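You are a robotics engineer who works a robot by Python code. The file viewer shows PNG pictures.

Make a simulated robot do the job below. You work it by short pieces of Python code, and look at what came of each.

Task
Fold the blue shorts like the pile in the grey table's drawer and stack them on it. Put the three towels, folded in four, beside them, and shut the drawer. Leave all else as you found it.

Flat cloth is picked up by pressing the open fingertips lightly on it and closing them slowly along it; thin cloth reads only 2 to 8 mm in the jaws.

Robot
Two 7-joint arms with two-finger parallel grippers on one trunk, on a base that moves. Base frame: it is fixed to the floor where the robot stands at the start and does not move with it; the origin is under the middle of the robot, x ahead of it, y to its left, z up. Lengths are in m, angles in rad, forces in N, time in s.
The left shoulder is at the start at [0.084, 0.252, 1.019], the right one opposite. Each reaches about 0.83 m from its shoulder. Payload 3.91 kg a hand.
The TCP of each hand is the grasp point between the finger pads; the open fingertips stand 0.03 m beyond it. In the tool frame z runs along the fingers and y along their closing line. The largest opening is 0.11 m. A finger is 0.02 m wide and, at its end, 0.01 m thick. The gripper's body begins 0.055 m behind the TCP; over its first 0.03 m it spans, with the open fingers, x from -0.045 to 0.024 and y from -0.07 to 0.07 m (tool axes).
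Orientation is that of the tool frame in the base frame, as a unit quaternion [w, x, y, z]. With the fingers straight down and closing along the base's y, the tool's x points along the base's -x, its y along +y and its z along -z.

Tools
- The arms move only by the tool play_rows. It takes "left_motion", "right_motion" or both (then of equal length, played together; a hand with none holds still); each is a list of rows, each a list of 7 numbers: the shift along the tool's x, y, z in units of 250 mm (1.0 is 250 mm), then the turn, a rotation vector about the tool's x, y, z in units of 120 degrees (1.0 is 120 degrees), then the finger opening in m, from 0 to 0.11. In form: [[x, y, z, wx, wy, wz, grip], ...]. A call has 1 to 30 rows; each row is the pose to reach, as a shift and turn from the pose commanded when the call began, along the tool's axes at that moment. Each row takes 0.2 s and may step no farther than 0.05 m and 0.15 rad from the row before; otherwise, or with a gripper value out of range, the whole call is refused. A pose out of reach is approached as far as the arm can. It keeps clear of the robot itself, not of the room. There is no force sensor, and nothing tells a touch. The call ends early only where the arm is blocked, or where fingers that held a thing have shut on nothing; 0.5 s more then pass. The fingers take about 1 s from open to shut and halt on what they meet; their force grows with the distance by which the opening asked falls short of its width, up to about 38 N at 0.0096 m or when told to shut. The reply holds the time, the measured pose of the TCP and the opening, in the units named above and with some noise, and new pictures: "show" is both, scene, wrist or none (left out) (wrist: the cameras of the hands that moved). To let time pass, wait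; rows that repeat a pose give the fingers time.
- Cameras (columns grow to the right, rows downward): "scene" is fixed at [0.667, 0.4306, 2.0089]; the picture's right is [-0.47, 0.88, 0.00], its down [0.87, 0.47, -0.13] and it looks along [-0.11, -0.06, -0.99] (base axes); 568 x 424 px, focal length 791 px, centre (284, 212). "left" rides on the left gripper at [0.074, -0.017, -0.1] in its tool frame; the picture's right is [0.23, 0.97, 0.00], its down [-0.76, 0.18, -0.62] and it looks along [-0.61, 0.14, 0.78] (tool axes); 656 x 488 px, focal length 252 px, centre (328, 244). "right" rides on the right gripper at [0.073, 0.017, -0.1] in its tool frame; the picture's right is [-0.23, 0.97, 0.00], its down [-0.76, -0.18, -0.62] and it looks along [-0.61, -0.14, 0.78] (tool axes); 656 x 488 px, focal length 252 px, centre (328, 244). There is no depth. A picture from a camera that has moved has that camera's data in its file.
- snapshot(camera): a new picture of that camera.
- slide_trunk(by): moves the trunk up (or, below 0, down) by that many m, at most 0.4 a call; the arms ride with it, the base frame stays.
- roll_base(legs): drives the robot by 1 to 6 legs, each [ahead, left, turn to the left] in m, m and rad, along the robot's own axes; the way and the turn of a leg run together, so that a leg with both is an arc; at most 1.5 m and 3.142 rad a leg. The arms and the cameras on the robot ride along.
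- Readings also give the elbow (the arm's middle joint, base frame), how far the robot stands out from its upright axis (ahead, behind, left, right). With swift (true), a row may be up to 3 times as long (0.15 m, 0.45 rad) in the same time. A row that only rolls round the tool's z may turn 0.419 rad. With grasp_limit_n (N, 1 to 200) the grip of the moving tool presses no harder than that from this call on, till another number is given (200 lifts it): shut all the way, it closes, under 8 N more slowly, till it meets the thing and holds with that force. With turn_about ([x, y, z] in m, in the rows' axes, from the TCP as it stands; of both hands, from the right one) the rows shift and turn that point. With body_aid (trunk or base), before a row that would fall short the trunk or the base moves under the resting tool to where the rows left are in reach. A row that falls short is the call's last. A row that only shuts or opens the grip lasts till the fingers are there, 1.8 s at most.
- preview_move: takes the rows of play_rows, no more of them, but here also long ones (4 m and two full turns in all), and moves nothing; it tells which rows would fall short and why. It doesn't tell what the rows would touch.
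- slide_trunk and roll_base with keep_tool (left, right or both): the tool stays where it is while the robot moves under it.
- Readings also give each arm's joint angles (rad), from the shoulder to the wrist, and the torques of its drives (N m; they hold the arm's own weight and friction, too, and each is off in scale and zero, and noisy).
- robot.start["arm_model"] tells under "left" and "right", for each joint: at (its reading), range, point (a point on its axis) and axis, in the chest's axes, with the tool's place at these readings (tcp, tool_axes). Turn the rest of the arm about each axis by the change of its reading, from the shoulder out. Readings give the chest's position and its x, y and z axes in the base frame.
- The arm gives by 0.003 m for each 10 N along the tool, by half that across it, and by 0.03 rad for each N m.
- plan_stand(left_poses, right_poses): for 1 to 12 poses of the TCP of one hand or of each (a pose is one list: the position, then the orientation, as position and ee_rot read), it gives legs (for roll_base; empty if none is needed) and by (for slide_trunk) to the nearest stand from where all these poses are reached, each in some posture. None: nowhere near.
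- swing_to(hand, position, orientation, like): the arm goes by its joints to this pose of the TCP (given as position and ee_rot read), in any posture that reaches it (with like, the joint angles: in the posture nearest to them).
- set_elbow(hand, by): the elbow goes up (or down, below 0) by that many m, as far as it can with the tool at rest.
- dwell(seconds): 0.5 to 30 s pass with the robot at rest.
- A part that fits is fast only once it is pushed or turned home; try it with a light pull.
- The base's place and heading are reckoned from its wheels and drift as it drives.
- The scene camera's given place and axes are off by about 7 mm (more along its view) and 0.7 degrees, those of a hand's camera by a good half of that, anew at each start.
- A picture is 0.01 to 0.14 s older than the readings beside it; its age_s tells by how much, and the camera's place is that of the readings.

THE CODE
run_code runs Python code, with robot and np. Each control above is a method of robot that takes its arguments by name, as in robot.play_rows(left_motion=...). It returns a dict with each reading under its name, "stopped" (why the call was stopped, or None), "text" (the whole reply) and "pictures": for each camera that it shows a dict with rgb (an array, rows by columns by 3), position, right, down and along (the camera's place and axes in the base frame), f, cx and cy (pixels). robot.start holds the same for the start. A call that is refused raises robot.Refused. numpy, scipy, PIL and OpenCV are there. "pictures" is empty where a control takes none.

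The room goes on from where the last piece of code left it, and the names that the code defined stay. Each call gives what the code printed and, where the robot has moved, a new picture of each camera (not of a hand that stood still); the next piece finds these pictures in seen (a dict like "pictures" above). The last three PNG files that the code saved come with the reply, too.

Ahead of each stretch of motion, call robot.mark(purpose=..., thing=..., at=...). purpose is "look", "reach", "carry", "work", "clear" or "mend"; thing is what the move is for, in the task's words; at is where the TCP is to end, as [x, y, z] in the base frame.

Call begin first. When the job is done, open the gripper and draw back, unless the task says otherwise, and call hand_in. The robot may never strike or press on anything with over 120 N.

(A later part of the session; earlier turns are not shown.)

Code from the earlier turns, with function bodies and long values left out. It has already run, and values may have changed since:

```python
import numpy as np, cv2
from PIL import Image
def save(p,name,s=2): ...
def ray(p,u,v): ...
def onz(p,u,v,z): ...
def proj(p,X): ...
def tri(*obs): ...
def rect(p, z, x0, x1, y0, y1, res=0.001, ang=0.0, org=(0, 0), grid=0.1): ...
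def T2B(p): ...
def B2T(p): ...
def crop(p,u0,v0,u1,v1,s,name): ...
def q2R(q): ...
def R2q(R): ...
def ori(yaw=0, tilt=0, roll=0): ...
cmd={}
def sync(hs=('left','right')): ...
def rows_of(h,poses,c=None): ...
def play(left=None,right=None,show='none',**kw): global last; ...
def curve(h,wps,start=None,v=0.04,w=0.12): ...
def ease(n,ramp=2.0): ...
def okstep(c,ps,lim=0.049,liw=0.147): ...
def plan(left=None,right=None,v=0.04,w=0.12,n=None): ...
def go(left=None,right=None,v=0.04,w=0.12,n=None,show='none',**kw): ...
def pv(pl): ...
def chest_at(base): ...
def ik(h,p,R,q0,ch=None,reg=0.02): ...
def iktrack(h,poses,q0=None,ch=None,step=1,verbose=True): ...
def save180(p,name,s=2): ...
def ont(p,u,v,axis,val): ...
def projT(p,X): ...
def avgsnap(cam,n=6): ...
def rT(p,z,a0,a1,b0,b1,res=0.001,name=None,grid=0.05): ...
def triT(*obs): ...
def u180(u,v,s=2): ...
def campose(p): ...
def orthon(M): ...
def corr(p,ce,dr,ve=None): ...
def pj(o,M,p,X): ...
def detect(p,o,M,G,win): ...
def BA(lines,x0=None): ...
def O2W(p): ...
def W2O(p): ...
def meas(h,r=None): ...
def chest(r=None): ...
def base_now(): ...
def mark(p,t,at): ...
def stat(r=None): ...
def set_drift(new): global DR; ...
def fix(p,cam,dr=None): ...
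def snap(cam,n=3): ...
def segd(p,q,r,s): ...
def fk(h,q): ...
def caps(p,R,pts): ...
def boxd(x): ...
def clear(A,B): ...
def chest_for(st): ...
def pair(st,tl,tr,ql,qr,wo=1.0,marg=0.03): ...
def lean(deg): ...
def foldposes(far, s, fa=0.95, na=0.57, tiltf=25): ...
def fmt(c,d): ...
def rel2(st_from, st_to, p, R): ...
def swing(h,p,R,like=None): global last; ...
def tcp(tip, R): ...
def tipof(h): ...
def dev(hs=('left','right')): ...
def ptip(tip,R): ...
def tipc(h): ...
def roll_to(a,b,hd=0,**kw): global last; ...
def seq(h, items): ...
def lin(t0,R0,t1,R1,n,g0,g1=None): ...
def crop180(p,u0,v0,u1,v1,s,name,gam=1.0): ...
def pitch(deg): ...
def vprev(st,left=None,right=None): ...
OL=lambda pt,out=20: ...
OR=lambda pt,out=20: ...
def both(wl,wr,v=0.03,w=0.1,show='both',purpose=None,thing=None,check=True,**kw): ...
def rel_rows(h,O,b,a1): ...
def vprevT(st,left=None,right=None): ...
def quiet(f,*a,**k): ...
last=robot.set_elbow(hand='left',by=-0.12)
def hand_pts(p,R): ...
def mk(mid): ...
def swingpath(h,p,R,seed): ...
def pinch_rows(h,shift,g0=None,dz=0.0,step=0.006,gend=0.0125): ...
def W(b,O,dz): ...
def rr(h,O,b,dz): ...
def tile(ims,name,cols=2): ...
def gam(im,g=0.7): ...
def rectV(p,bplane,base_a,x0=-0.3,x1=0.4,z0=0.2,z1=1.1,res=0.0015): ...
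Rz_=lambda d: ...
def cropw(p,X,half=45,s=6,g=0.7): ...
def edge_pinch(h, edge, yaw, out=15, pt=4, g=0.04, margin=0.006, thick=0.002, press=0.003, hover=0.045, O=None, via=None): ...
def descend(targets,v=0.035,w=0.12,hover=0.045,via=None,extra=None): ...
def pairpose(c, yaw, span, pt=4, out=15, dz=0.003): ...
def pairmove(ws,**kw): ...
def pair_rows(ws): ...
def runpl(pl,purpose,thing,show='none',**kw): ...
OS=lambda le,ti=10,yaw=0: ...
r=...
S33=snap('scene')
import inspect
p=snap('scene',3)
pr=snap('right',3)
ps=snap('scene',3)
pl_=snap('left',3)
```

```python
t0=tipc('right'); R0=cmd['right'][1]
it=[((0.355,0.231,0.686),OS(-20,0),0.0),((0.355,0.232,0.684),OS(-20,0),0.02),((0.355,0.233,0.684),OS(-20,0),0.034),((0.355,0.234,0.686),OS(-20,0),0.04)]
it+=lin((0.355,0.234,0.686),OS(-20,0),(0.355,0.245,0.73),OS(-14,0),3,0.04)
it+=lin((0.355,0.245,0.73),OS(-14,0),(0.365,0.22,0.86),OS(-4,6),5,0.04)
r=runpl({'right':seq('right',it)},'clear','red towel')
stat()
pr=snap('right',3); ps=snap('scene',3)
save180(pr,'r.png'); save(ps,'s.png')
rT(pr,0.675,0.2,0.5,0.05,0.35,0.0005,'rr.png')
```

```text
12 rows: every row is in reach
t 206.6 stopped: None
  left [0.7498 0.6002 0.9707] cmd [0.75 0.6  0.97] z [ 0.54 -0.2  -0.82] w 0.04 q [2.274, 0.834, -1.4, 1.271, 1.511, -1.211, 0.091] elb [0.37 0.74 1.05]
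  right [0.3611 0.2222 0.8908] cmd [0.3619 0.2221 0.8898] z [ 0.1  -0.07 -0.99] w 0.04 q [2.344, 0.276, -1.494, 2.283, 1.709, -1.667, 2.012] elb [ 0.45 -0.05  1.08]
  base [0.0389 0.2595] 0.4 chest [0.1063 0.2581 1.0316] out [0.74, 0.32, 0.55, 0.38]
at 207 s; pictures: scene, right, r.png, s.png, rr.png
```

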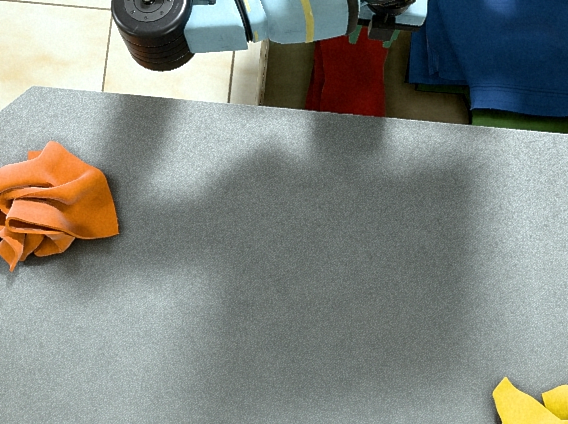

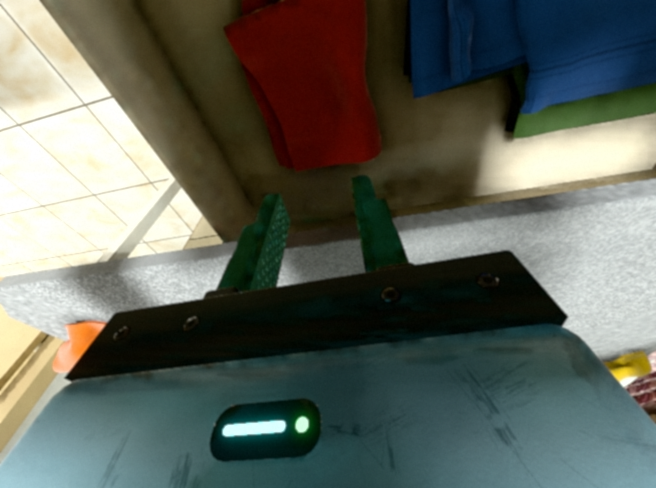

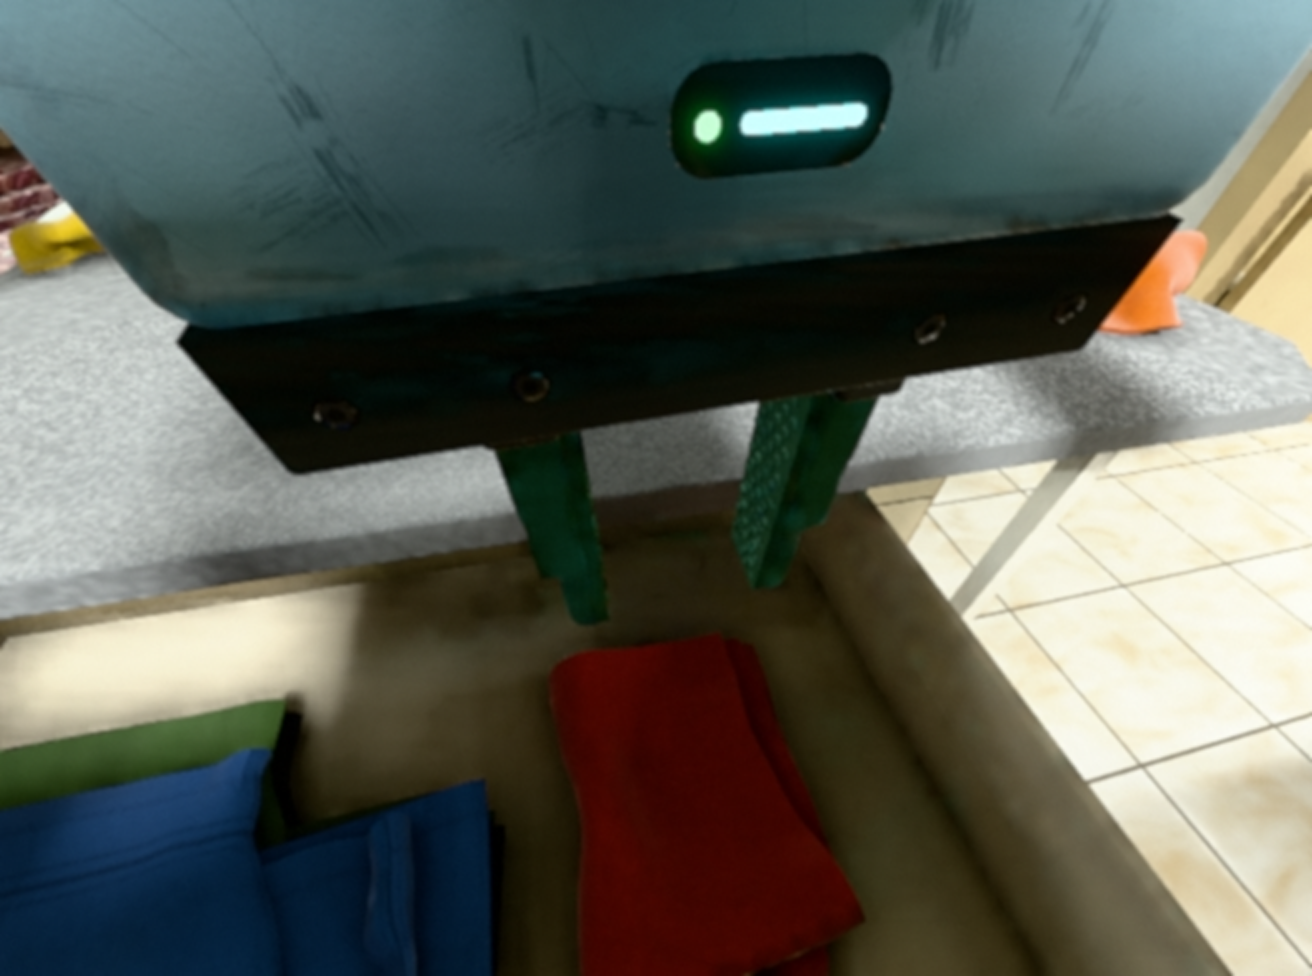

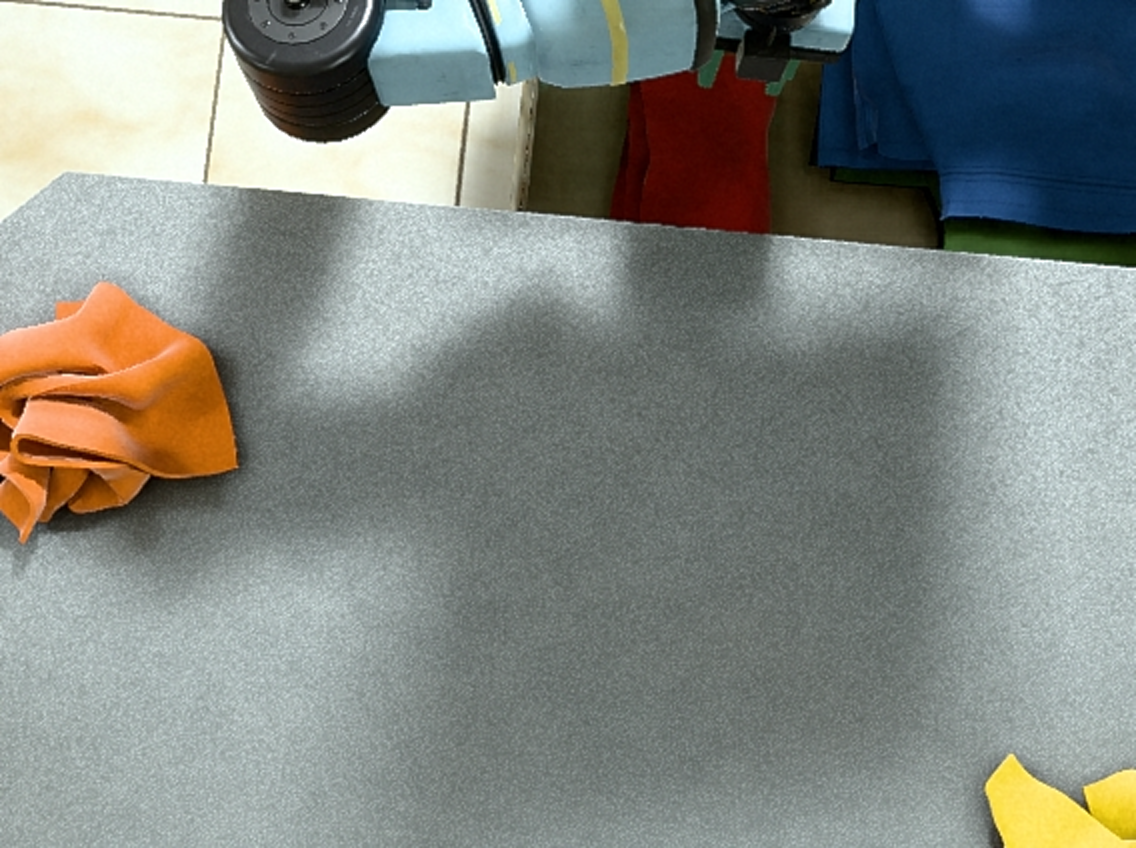

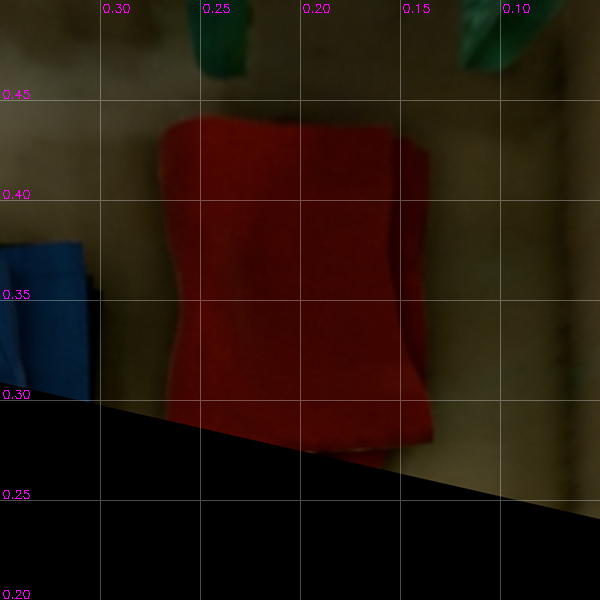

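```python
pl_=snap('left',5); ps=snap('scene',5)
crop(pl_,230,70,480,220,5,'l.png')
rT(pl_,0.802,0.76,1.06,0.40,0.72,0.0004,'lr.png')
crop(ps,470,360,568,424,8,'s.png')
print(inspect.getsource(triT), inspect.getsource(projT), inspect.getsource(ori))
print(pl_['position'])
```

```text
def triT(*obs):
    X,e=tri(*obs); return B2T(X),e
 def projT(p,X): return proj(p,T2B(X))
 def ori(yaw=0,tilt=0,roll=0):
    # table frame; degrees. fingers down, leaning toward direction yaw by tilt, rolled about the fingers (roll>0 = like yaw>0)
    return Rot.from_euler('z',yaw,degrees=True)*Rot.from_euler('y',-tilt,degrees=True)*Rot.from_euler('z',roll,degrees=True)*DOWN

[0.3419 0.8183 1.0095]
at 207 s; pictures: l.png, lr.png, s.png
```

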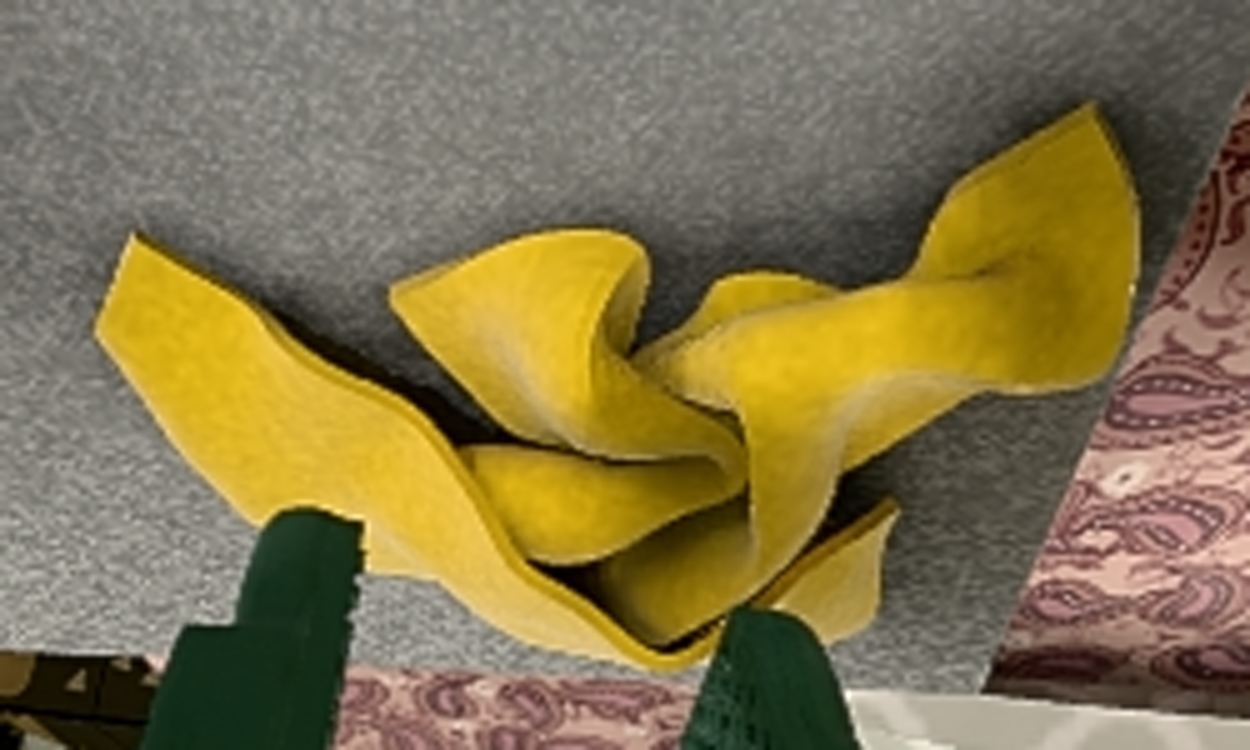

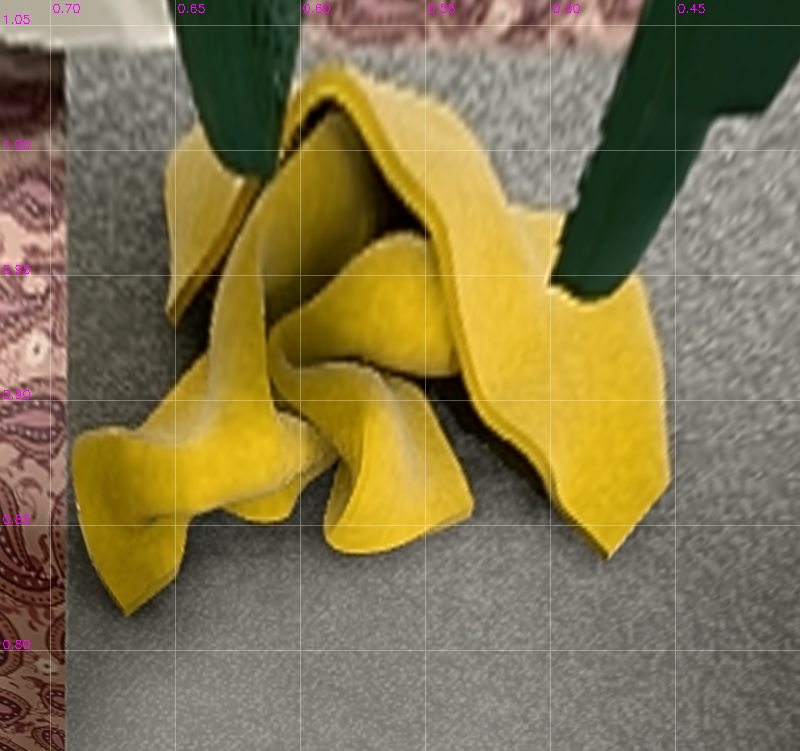

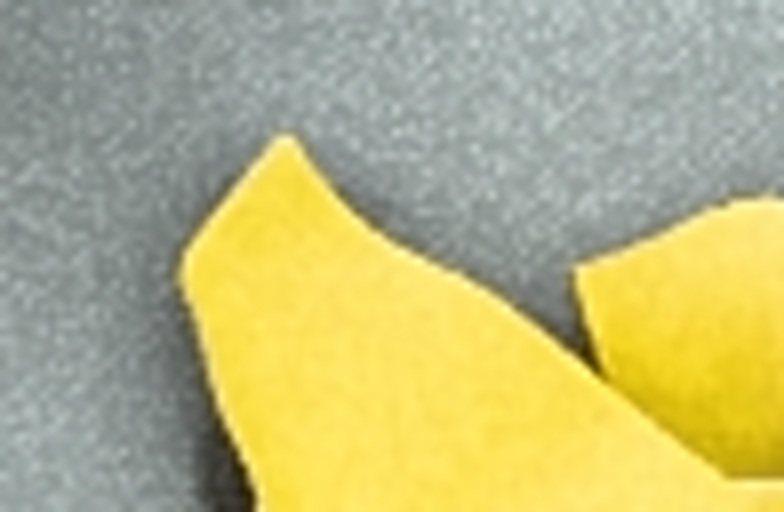

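```python
print(triT((pl_,257,116.4),(ps,505.9,376.9)))
print(triT((pl_,249.4,135.6),(ps,492.5,393.1)))
print(triT((pl_,308,128),(ps,541.8,393.5)))
cands={}
for k,v in list(globals().items()):
    if isinstance(v,dict) and 'rgb' in v and 'position' in v:
        im=v['rgb'].astype(int); m=(im[...,0]>150)&(im[...,1]>120)&(im[...,2]<70)&(im[...,0]-im[...,1]<70)
        if m.sum()>400: cands[k]=v; print(k,np.round(v['position'],3),m.sum())
```

```text
(array([0.8474, 0.4729, 0.7935]), [0.0021, 0.0021])
(array([0.8726, 0.4525, 0.7986]), [0.0025, 0.0025])
(array([0.8678, 0.5289, 0.7918]), [0.0017, 0.0017])
p [0.662 0.431 2.015] 468
L [0.323 0.41  1.037] 2078
S7 [0.662 0.431 2.015] 436
L7 [0.504 0.702 1.067] 12136
R7 [0.364 0.469 1.074] 957
L7f [0.5   0.698 1.067] 12136
L8 [0.67  0.615 1.034] 8181
S9 [0.662 0.431 2.015] 419
S10 [0.662 0.431 2.015] 1207
S11 [0.662 0.431 2.015] 1998
L11 [0.544 0.496 1.059] 2489
R11 [0.516 0.042 1.073] 917
S12 [0.662 0.431 2.015] 2202
L12 [0.326 0.581 1.059] 1541
S13 [0.662 0.431 2.015] 2194
S14 [0.662 0.431 2.015] 2179
S15 [0.662 0.431 2.015] 982
S16 [0.662 0.431 2.015] 2264
L16 [0.291 0.612 1.014] 6339
S17 [0.662 0.431 2.015] 505
L17 [0.116 0.408 1.014] 2245
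L19 [0.07  0.539 1.008] 2298
S19 [0.662 0.431 2.015] 402
L20 [0.07  0.769 1.187] 2909
R20 [0.227 0.391 1.19 ] 2368
S23 [0.662 0.431 2.015] 470
L24 [0.184 0.778 0.988] 2197
S25 [0.662 0.431 2.015] 739
S26 [0.662 0.431 2.015] 491
S27 [0.662 0.431 2.015] 1470
R27 [0.546 0.278 1.272] 563
S28 [0.662 0.431 2.015] 465
S29 [0.662 0.431 2.015] 2242
S30 [0.662 0.431 2.015] 2180
S31 [0.662 0.431 2.015] 487
S32 [0.662 0.431 2.015] 485
R32 [0.448 0.299 1.006] 1385
S33 [0.662 0.431 2.015] 472
ps [0.662 0.431 2.015] 459
pl_ [0.342 0.818 1.01 ] 6292
at 207 s; pictures: none, as the robot has not moved
```

```python
ims=[]
for k in ('L8','L7f','L16'):
    v=cands[k]; print(k,'raw' in v, B2T(v['position']))
    im=v['rgb'].astype(int); m=(im[...,0]>150)&(im[...,1]>120)&(im[...,2]<70)&(im[...,0]-im[...,1]<70)
    ys,xs=np.nonzero(m); cx,cy=int(np.median(xs)),int(np.median(ys))
    u0,v0=max(cx-130,0),max(cy-95,0); print(u0,v0)
    crop(v,u0,v0,u0+260,v0+190,5,k+'.png')
```

```text
L8 True [0.857  0.3048 1.0339]
406 0
L7f True [0.7329 0.4476 1.0672]
276 48
L16 True [0.5066 0.4497 1.0139]
421 108
at 207 s; pictures: L8.png, L7f.png, L16.png
```

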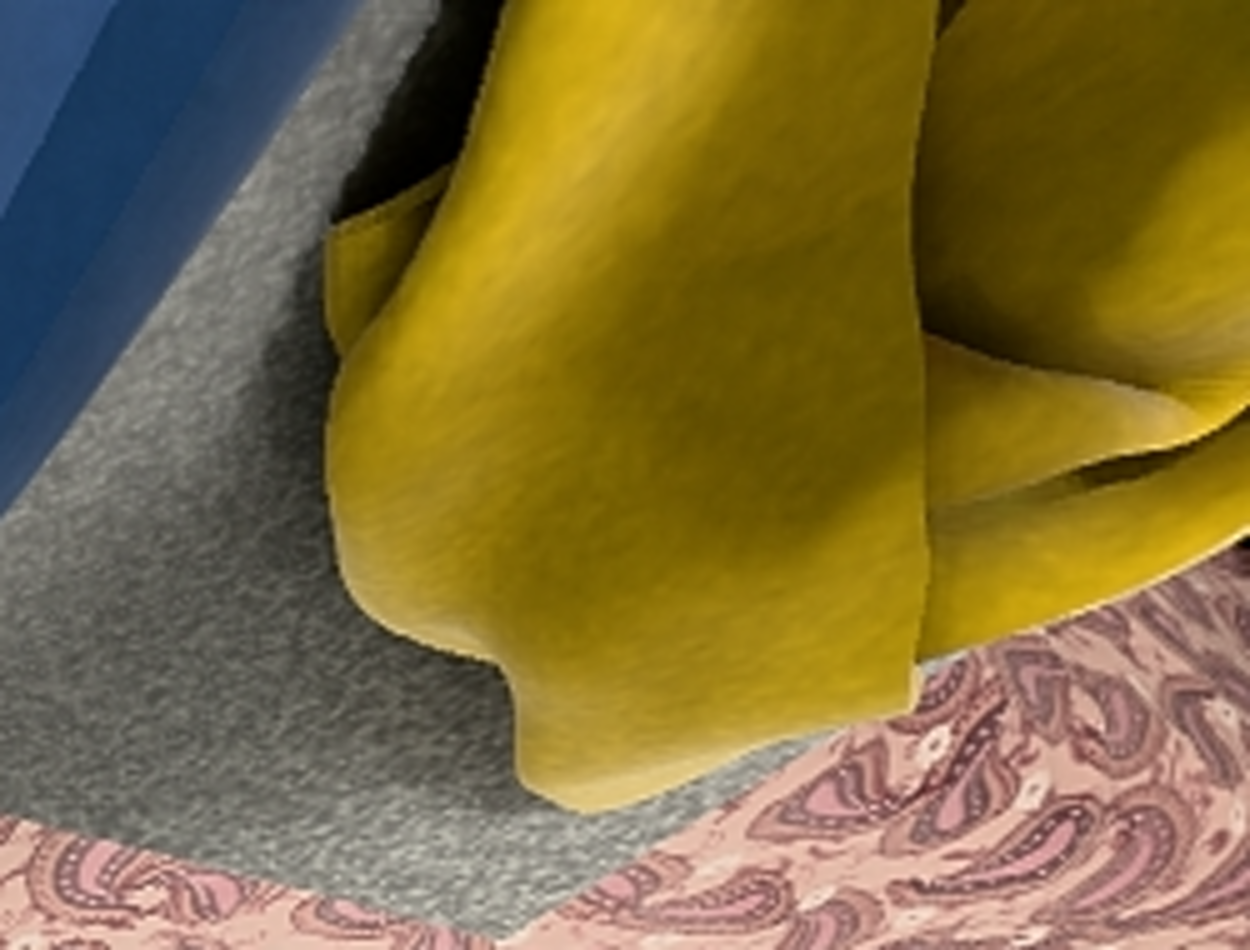

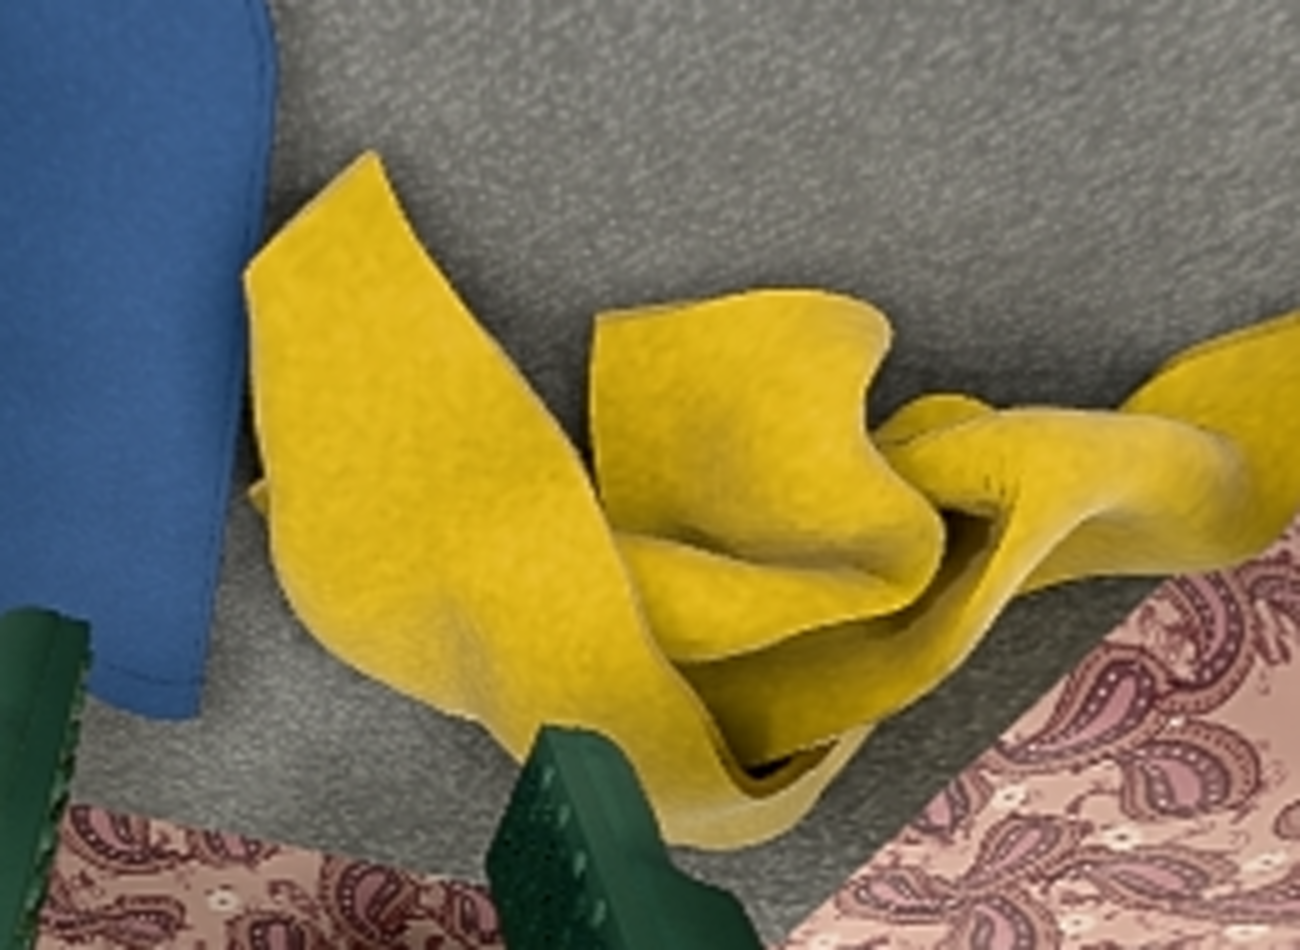

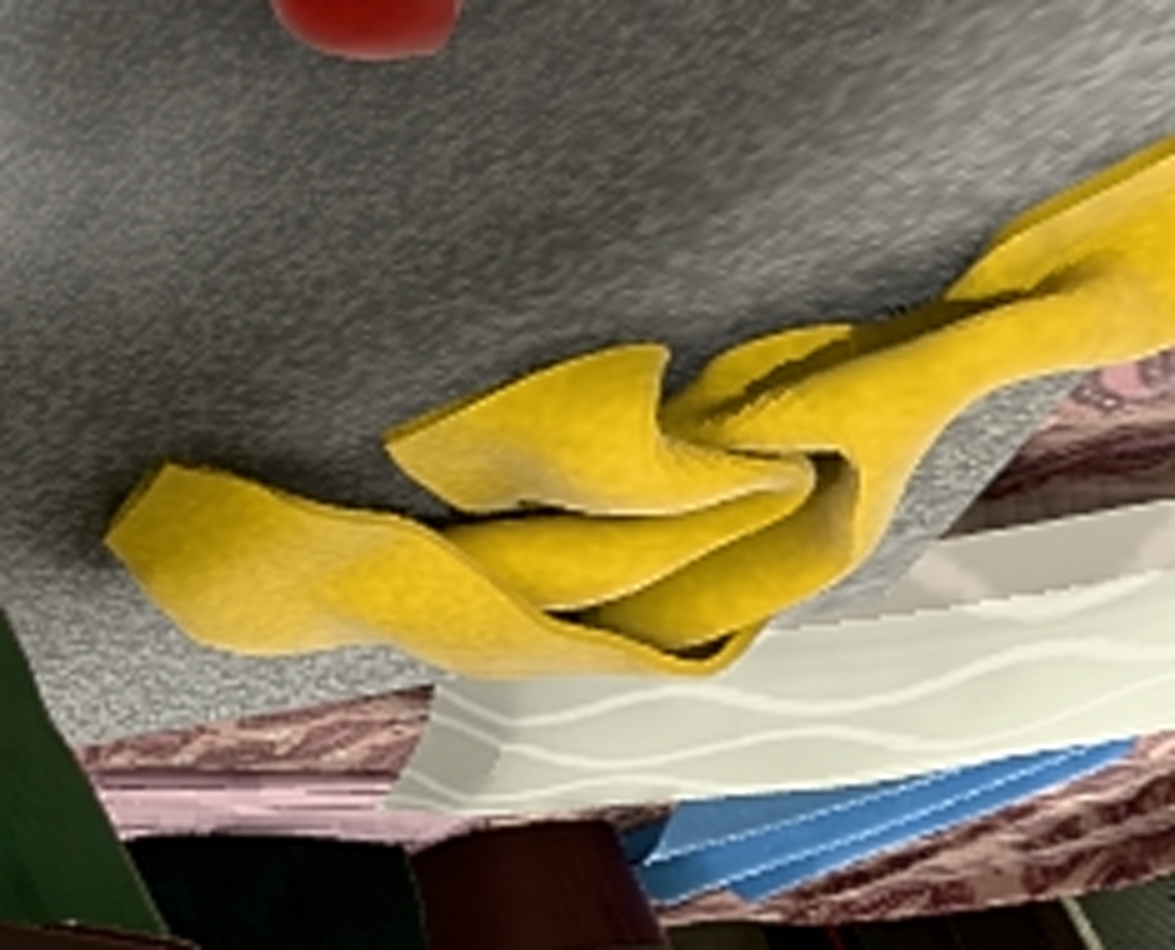

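```python
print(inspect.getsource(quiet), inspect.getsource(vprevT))
C1=np.array([0.844,0.475]); e=np.array([np.cos(np.radians(43)),np.sin(np.radians(43))])
E=C1+0.02*e
for yaw in (43,33,23):
    for ti in (28,33,38):
        p,R,n=edge_pinch('left',E,yaw-90,g=0.036,O=ori(yaw,ti,0))
        r=robot.preview_move(left_motion=rows_of('left',[(p+[0,0,0.04],R,0.04),(p,R,0.04)]))
        print(yaw,ti,p,r['text'][:160])
```

```text
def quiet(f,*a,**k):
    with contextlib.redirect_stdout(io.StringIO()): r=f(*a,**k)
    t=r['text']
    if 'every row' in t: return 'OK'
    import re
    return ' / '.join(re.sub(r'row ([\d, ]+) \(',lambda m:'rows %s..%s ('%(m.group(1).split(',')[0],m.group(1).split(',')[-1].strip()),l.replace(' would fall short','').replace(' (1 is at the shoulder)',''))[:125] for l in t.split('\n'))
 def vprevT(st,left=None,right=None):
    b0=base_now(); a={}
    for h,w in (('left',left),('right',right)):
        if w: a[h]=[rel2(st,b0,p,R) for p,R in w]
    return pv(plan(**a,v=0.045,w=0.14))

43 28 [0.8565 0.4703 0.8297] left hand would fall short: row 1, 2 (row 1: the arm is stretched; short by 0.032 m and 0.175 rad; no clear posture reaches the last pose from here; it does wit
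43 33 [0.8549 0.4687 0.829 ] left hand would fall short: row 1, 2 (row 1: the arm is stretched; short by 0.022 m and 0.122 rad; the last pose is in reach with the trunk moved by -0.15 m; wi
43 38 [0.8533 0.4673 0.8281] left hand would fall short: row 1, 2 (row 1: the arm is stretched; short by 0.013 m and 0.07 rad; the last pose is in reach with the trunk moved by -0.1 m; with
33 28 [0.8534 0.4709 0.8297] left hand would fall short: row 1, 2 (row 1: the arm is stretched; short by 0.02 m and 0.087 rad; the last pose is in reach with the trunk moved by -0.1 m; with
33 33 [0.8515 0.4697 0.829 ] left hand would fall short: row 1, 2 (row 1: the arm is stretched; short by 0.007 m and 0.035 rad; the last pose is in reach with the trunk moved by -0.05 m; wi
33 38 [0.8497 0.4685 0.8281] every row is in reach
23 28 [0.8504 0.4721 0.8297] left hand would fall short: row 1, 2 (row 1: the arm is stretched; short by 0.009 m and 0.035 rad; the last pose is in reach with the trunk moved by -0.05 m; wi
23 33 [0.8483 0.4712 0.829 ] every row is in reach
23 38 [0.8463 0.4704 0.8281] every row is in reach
at 207 s; pictures: scene
```

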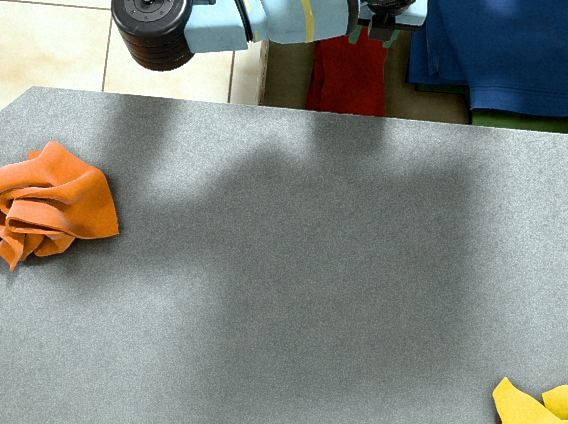

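```python
E=C1+0.027*e
Oy=ori(30,38,0)
p,R,n=edge_pinch('left',E,-60,g=0.038,O=Oy); print(p)
pl=plan(left=[(p+[-0.012,0,0.04],R,0.038)],right=[(np.array([0.45,0.13,0.97]),ori(45,25,0),0.05),(np.array([0.56,0.06,1.01]),OR(8,55),0.06)],v=0.04,w=0.13)
q=pv(pl); print(robot.preview_move(left_motion=rows_of('left',[(p+[0,0,0.04],R,0.04),(p,R,0.04)]))['text'])
if 'every' in q['text']:
    mark('reach','yellow towel',p); r=play(**pl); stat()
    L40=snap('left',4); S40=snap('scene',3)
    crop(L40,200,60,480,280,4,'l.png'); rT(L40,0.801,0.78,0.96,0.40,0.58,0.00025,'lr.png',grid=0.02)
```

```text
[0.8543 0.4729 0.8281]
16 rows: every row is in reach
every row is in reach
t 210.2 stopped: None
  left [0.842  0.4725 0.8683] cmd [0.8423 0.4729 0.8681] z [ 0.53  0.3  -0.79] w 0.04 q [2.175, 0.152, -1.585, 0.639, 1.0, -1.229, 1.112] elb [0.46 0.53 1.02]
  right [0.5596 0.0611 1.0113] cmd [0.56 0.06 1.01] z [ 0.08  0.82 -0.56] w 0.0599 q [1.92, 1.007, -0.93, 1.803, 2.149, -1.253, -0.859] elb [ 0.32 -0.26  0.99]
  base [0.0389 0.2595] 0.4 chest [0.106  0.2581 1.0322] out [0.84, 0.32, 0.34, 0.6]
at 210 s; pictures: scene, right, left, l.png, lr.png
```

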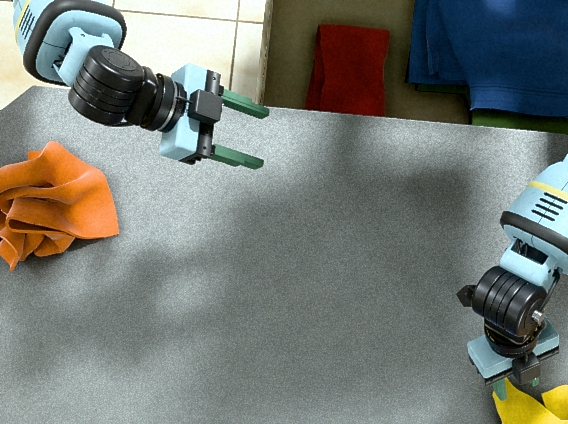

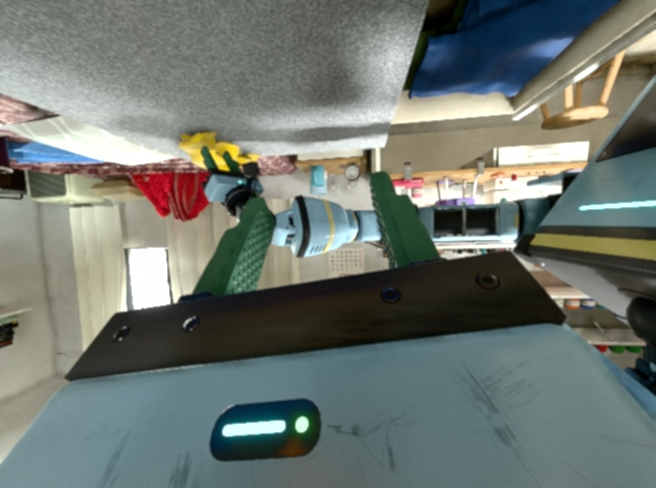

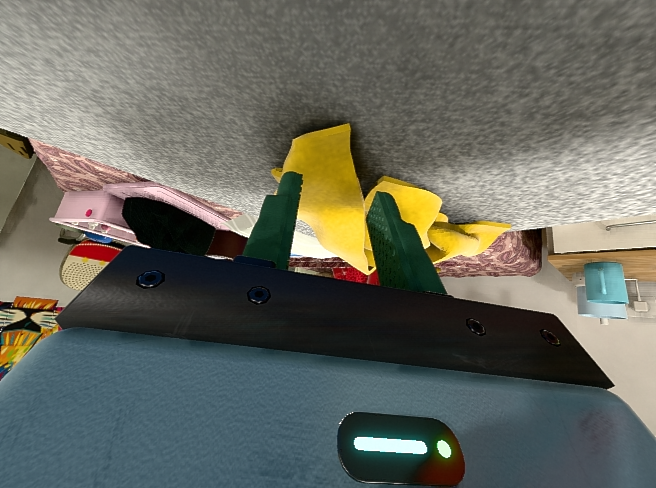

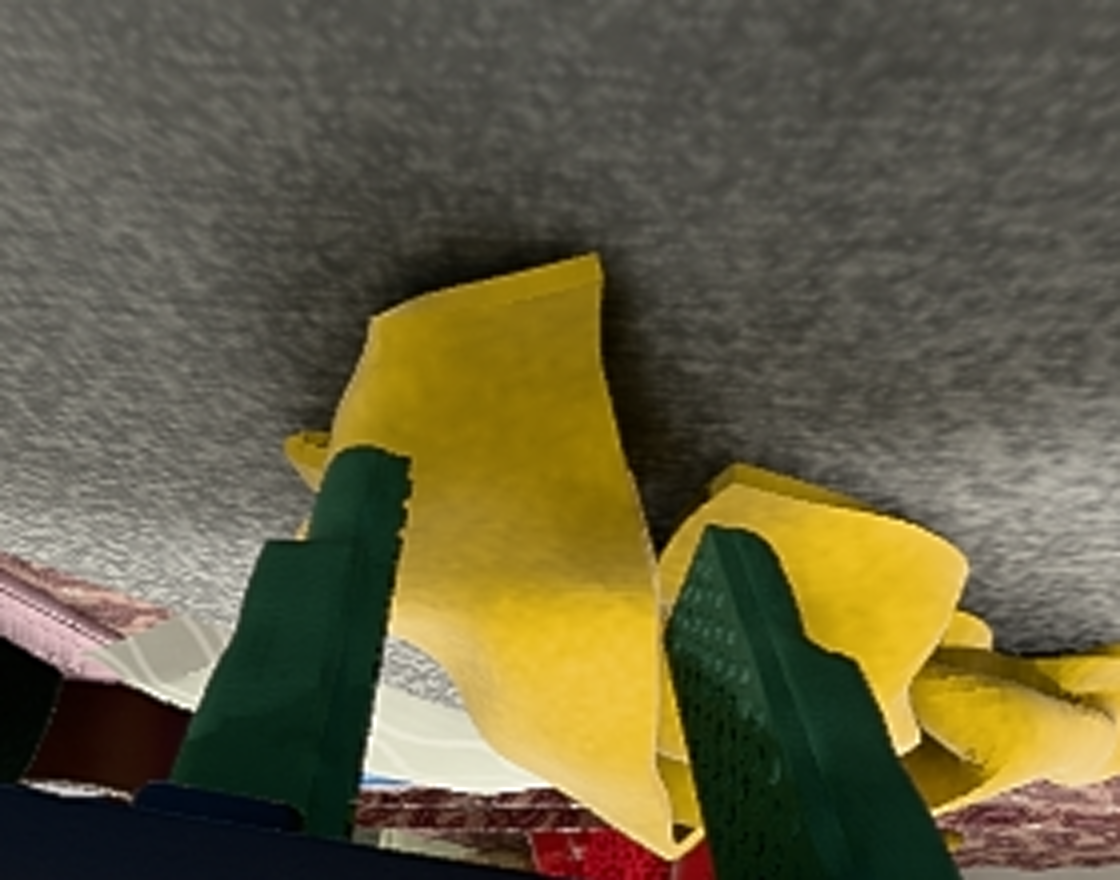

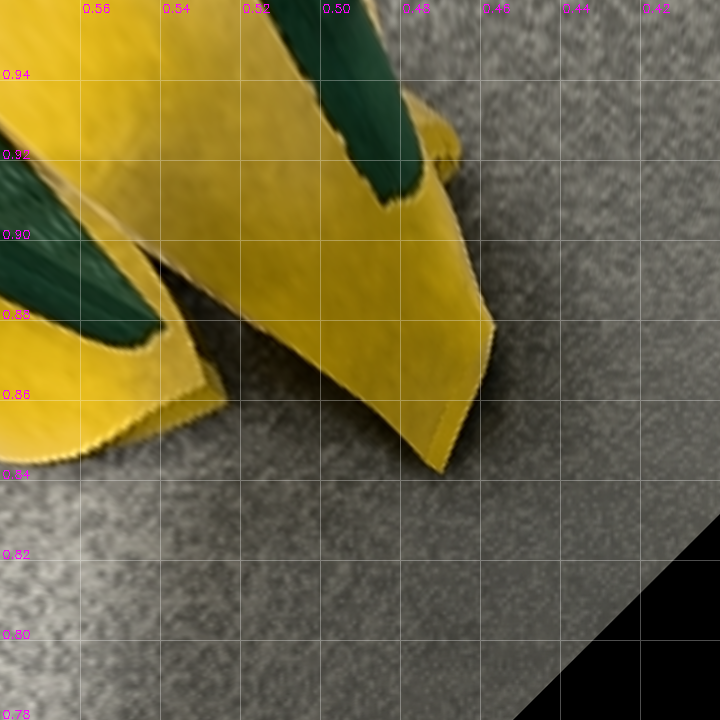

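```python
print(triT((pl_,257,116.4),(L40,349.3,123.5)), triT((pl_,249.4,135.6),(L40,292.5,140)))
C1=np.array([0.842,0.471]); E=C1+0.026*e
p,R,n=edge_pinch('left',E,-60,g=0.036,margin=0.007,thick=0.003,O=Oy); print(p)
rows=[(p+[-0.006,0,0.026],R,0.036),(p+[-0.002,0,0.014],R,0.036),(p+[0,0,0.007],R,0.036),(p+[0,0,0.002],R,0.036),(p,R,0.036)]
q=pv({'left':rows})
if 'every' in q['text']:
    r=play(left=rows); dev(('left',))
    L41=snap('left',3); crop(L41,200,60,480,280,4,'l.png')
```

```text
(array([0.8445, 0.4732, 0.7962]), [0.0012, 0.0012]) (array([0.8692, 0.4535, 0.8044]), [0.0036, 0.0036])
[0.8505 0.47   0.8291]
5 rows: every row is in reach
left tip [0.8662 0.4787 0.8052] dev mm [-0.4 -0.5  4.7] rot [-0.002 -0.002 -0.003] w 0.0359 tq [19.36, -0.91, 2.69, -1.86, -0.22, 0.11, 0.21]
at 212 s; pictures: scene, left, l.png
```

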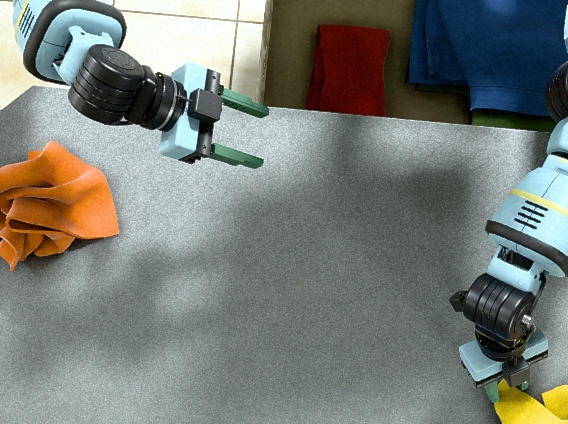

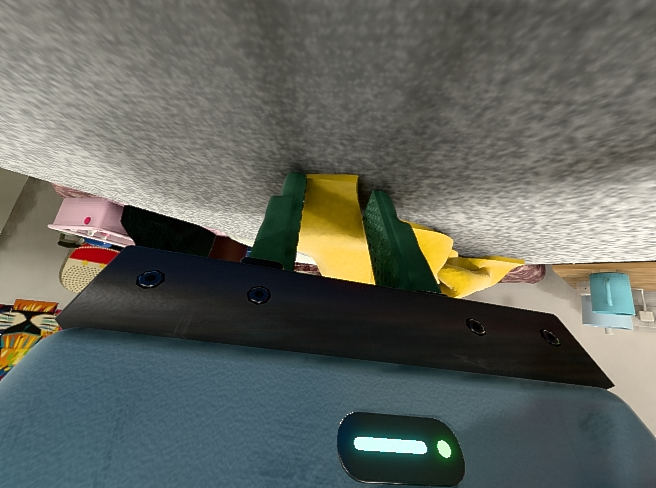

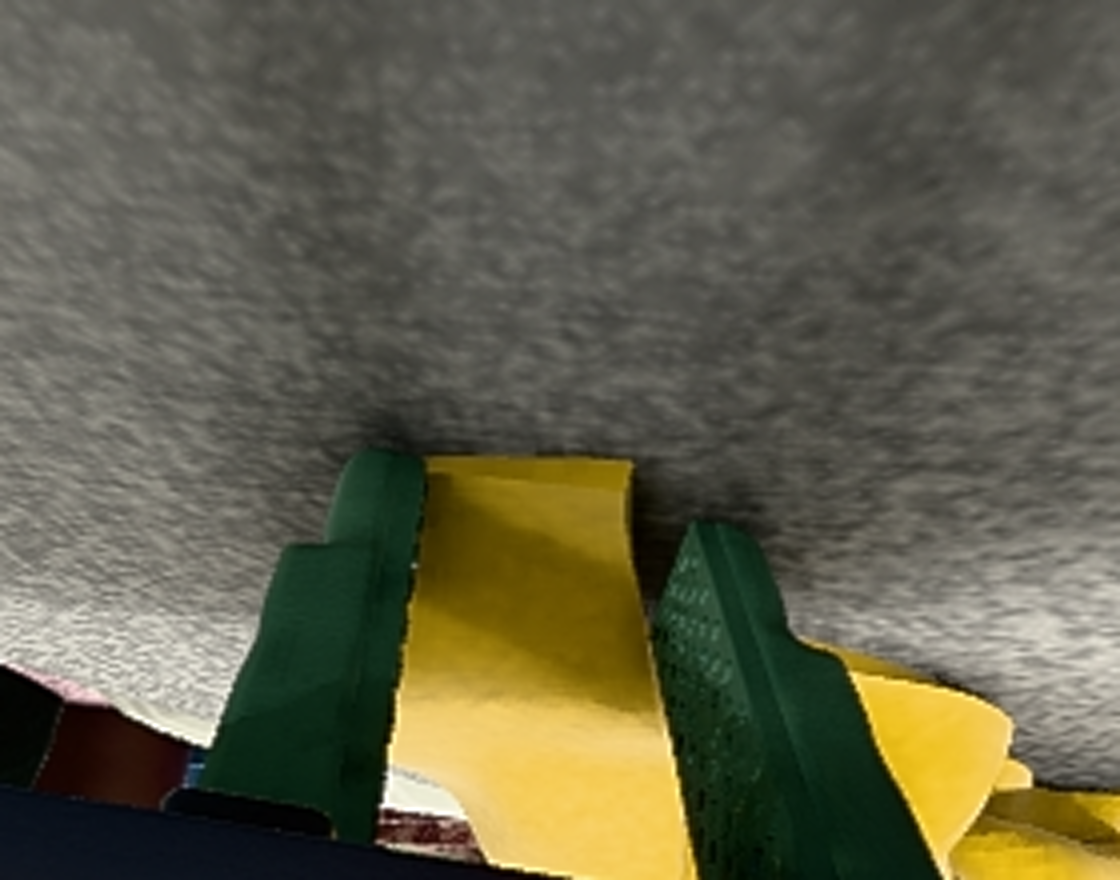

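```python
r=play(left=pinch_rows('left',n*0.004)); dev(('left',))
w=last['left_gripper_width']
L41=snap('left',3); crop(L41,200,60,480,280,4,'l.png')
```

```text
left tip [0.8685 0.4755 0.8043] dev mm [-0.2 -0.4  3.7] rot [ 0.006 -0.007  0.002] w 0.0044 tq [20.59, -0.68, 2.3, -1.32, -0.16, -0.14, 0.16]
at 213 s; pictures: scene, left, l.png
```

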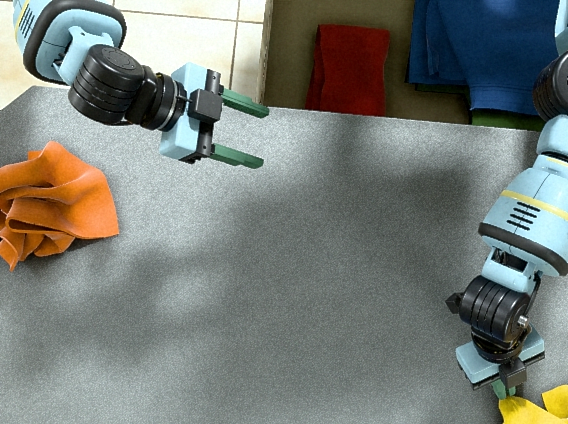

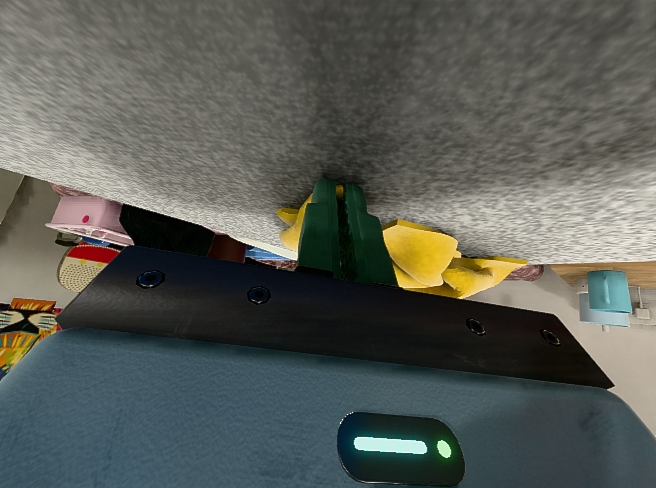

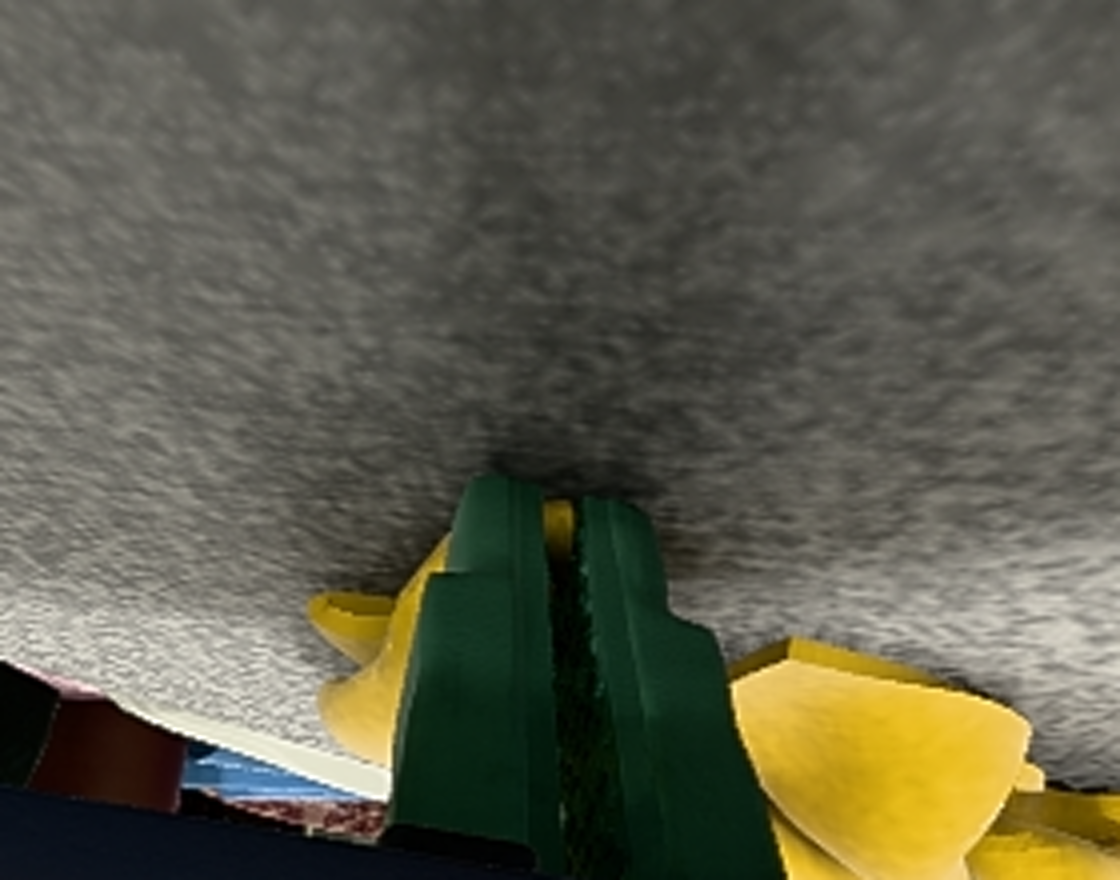

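```python
r=both([((0.84,0.46,0.86),ori(25,36,0)),((0.76,0.42,1.01),ori(-20,28,0)),((0.67,0.37,1.19),OL(15,15))],None,v=0.035,w=0.12,purpose='carry',thing='yellow towel',show='none')
stat()
L42=snap('left',3); R42=snap('right',3); S42=snap('scene',3)
save180(R42,'r.png'); save(L42,'l.png'); save(S42,'s.png')
```

```text
21 rows: every row is in reach
t 217.7 stopped: None
  left [0.6615 0.3783 1.2181] cmd [0.6625 0.3778 1.218 ] z [ 0.25 -0.26 -0.93] w 0.0033 q [2.714, 0.166, -1.21, 0.668, 1.66, -1.894, -0.958] elb [0.4  0.54 1.2 ]
  right [0.5593 0.0609 1.0115] cmd [0.56 0.06 1.01] z [ 0.08  0.82 -0.57] w 0.0599 q [1.937, 1.014, -0.951, 1.803, 2.157, -1.244, -0.862] elb [ 0.32 -0.26  0.99]
  base [0.0389 0.2595] 0.4 chest [0.1059 0.2581 1.0319] out [0.67, 0.32, 0.36, 0.6]
at 221 s; pictures: scene, left, r.png, l.png, s.png
```

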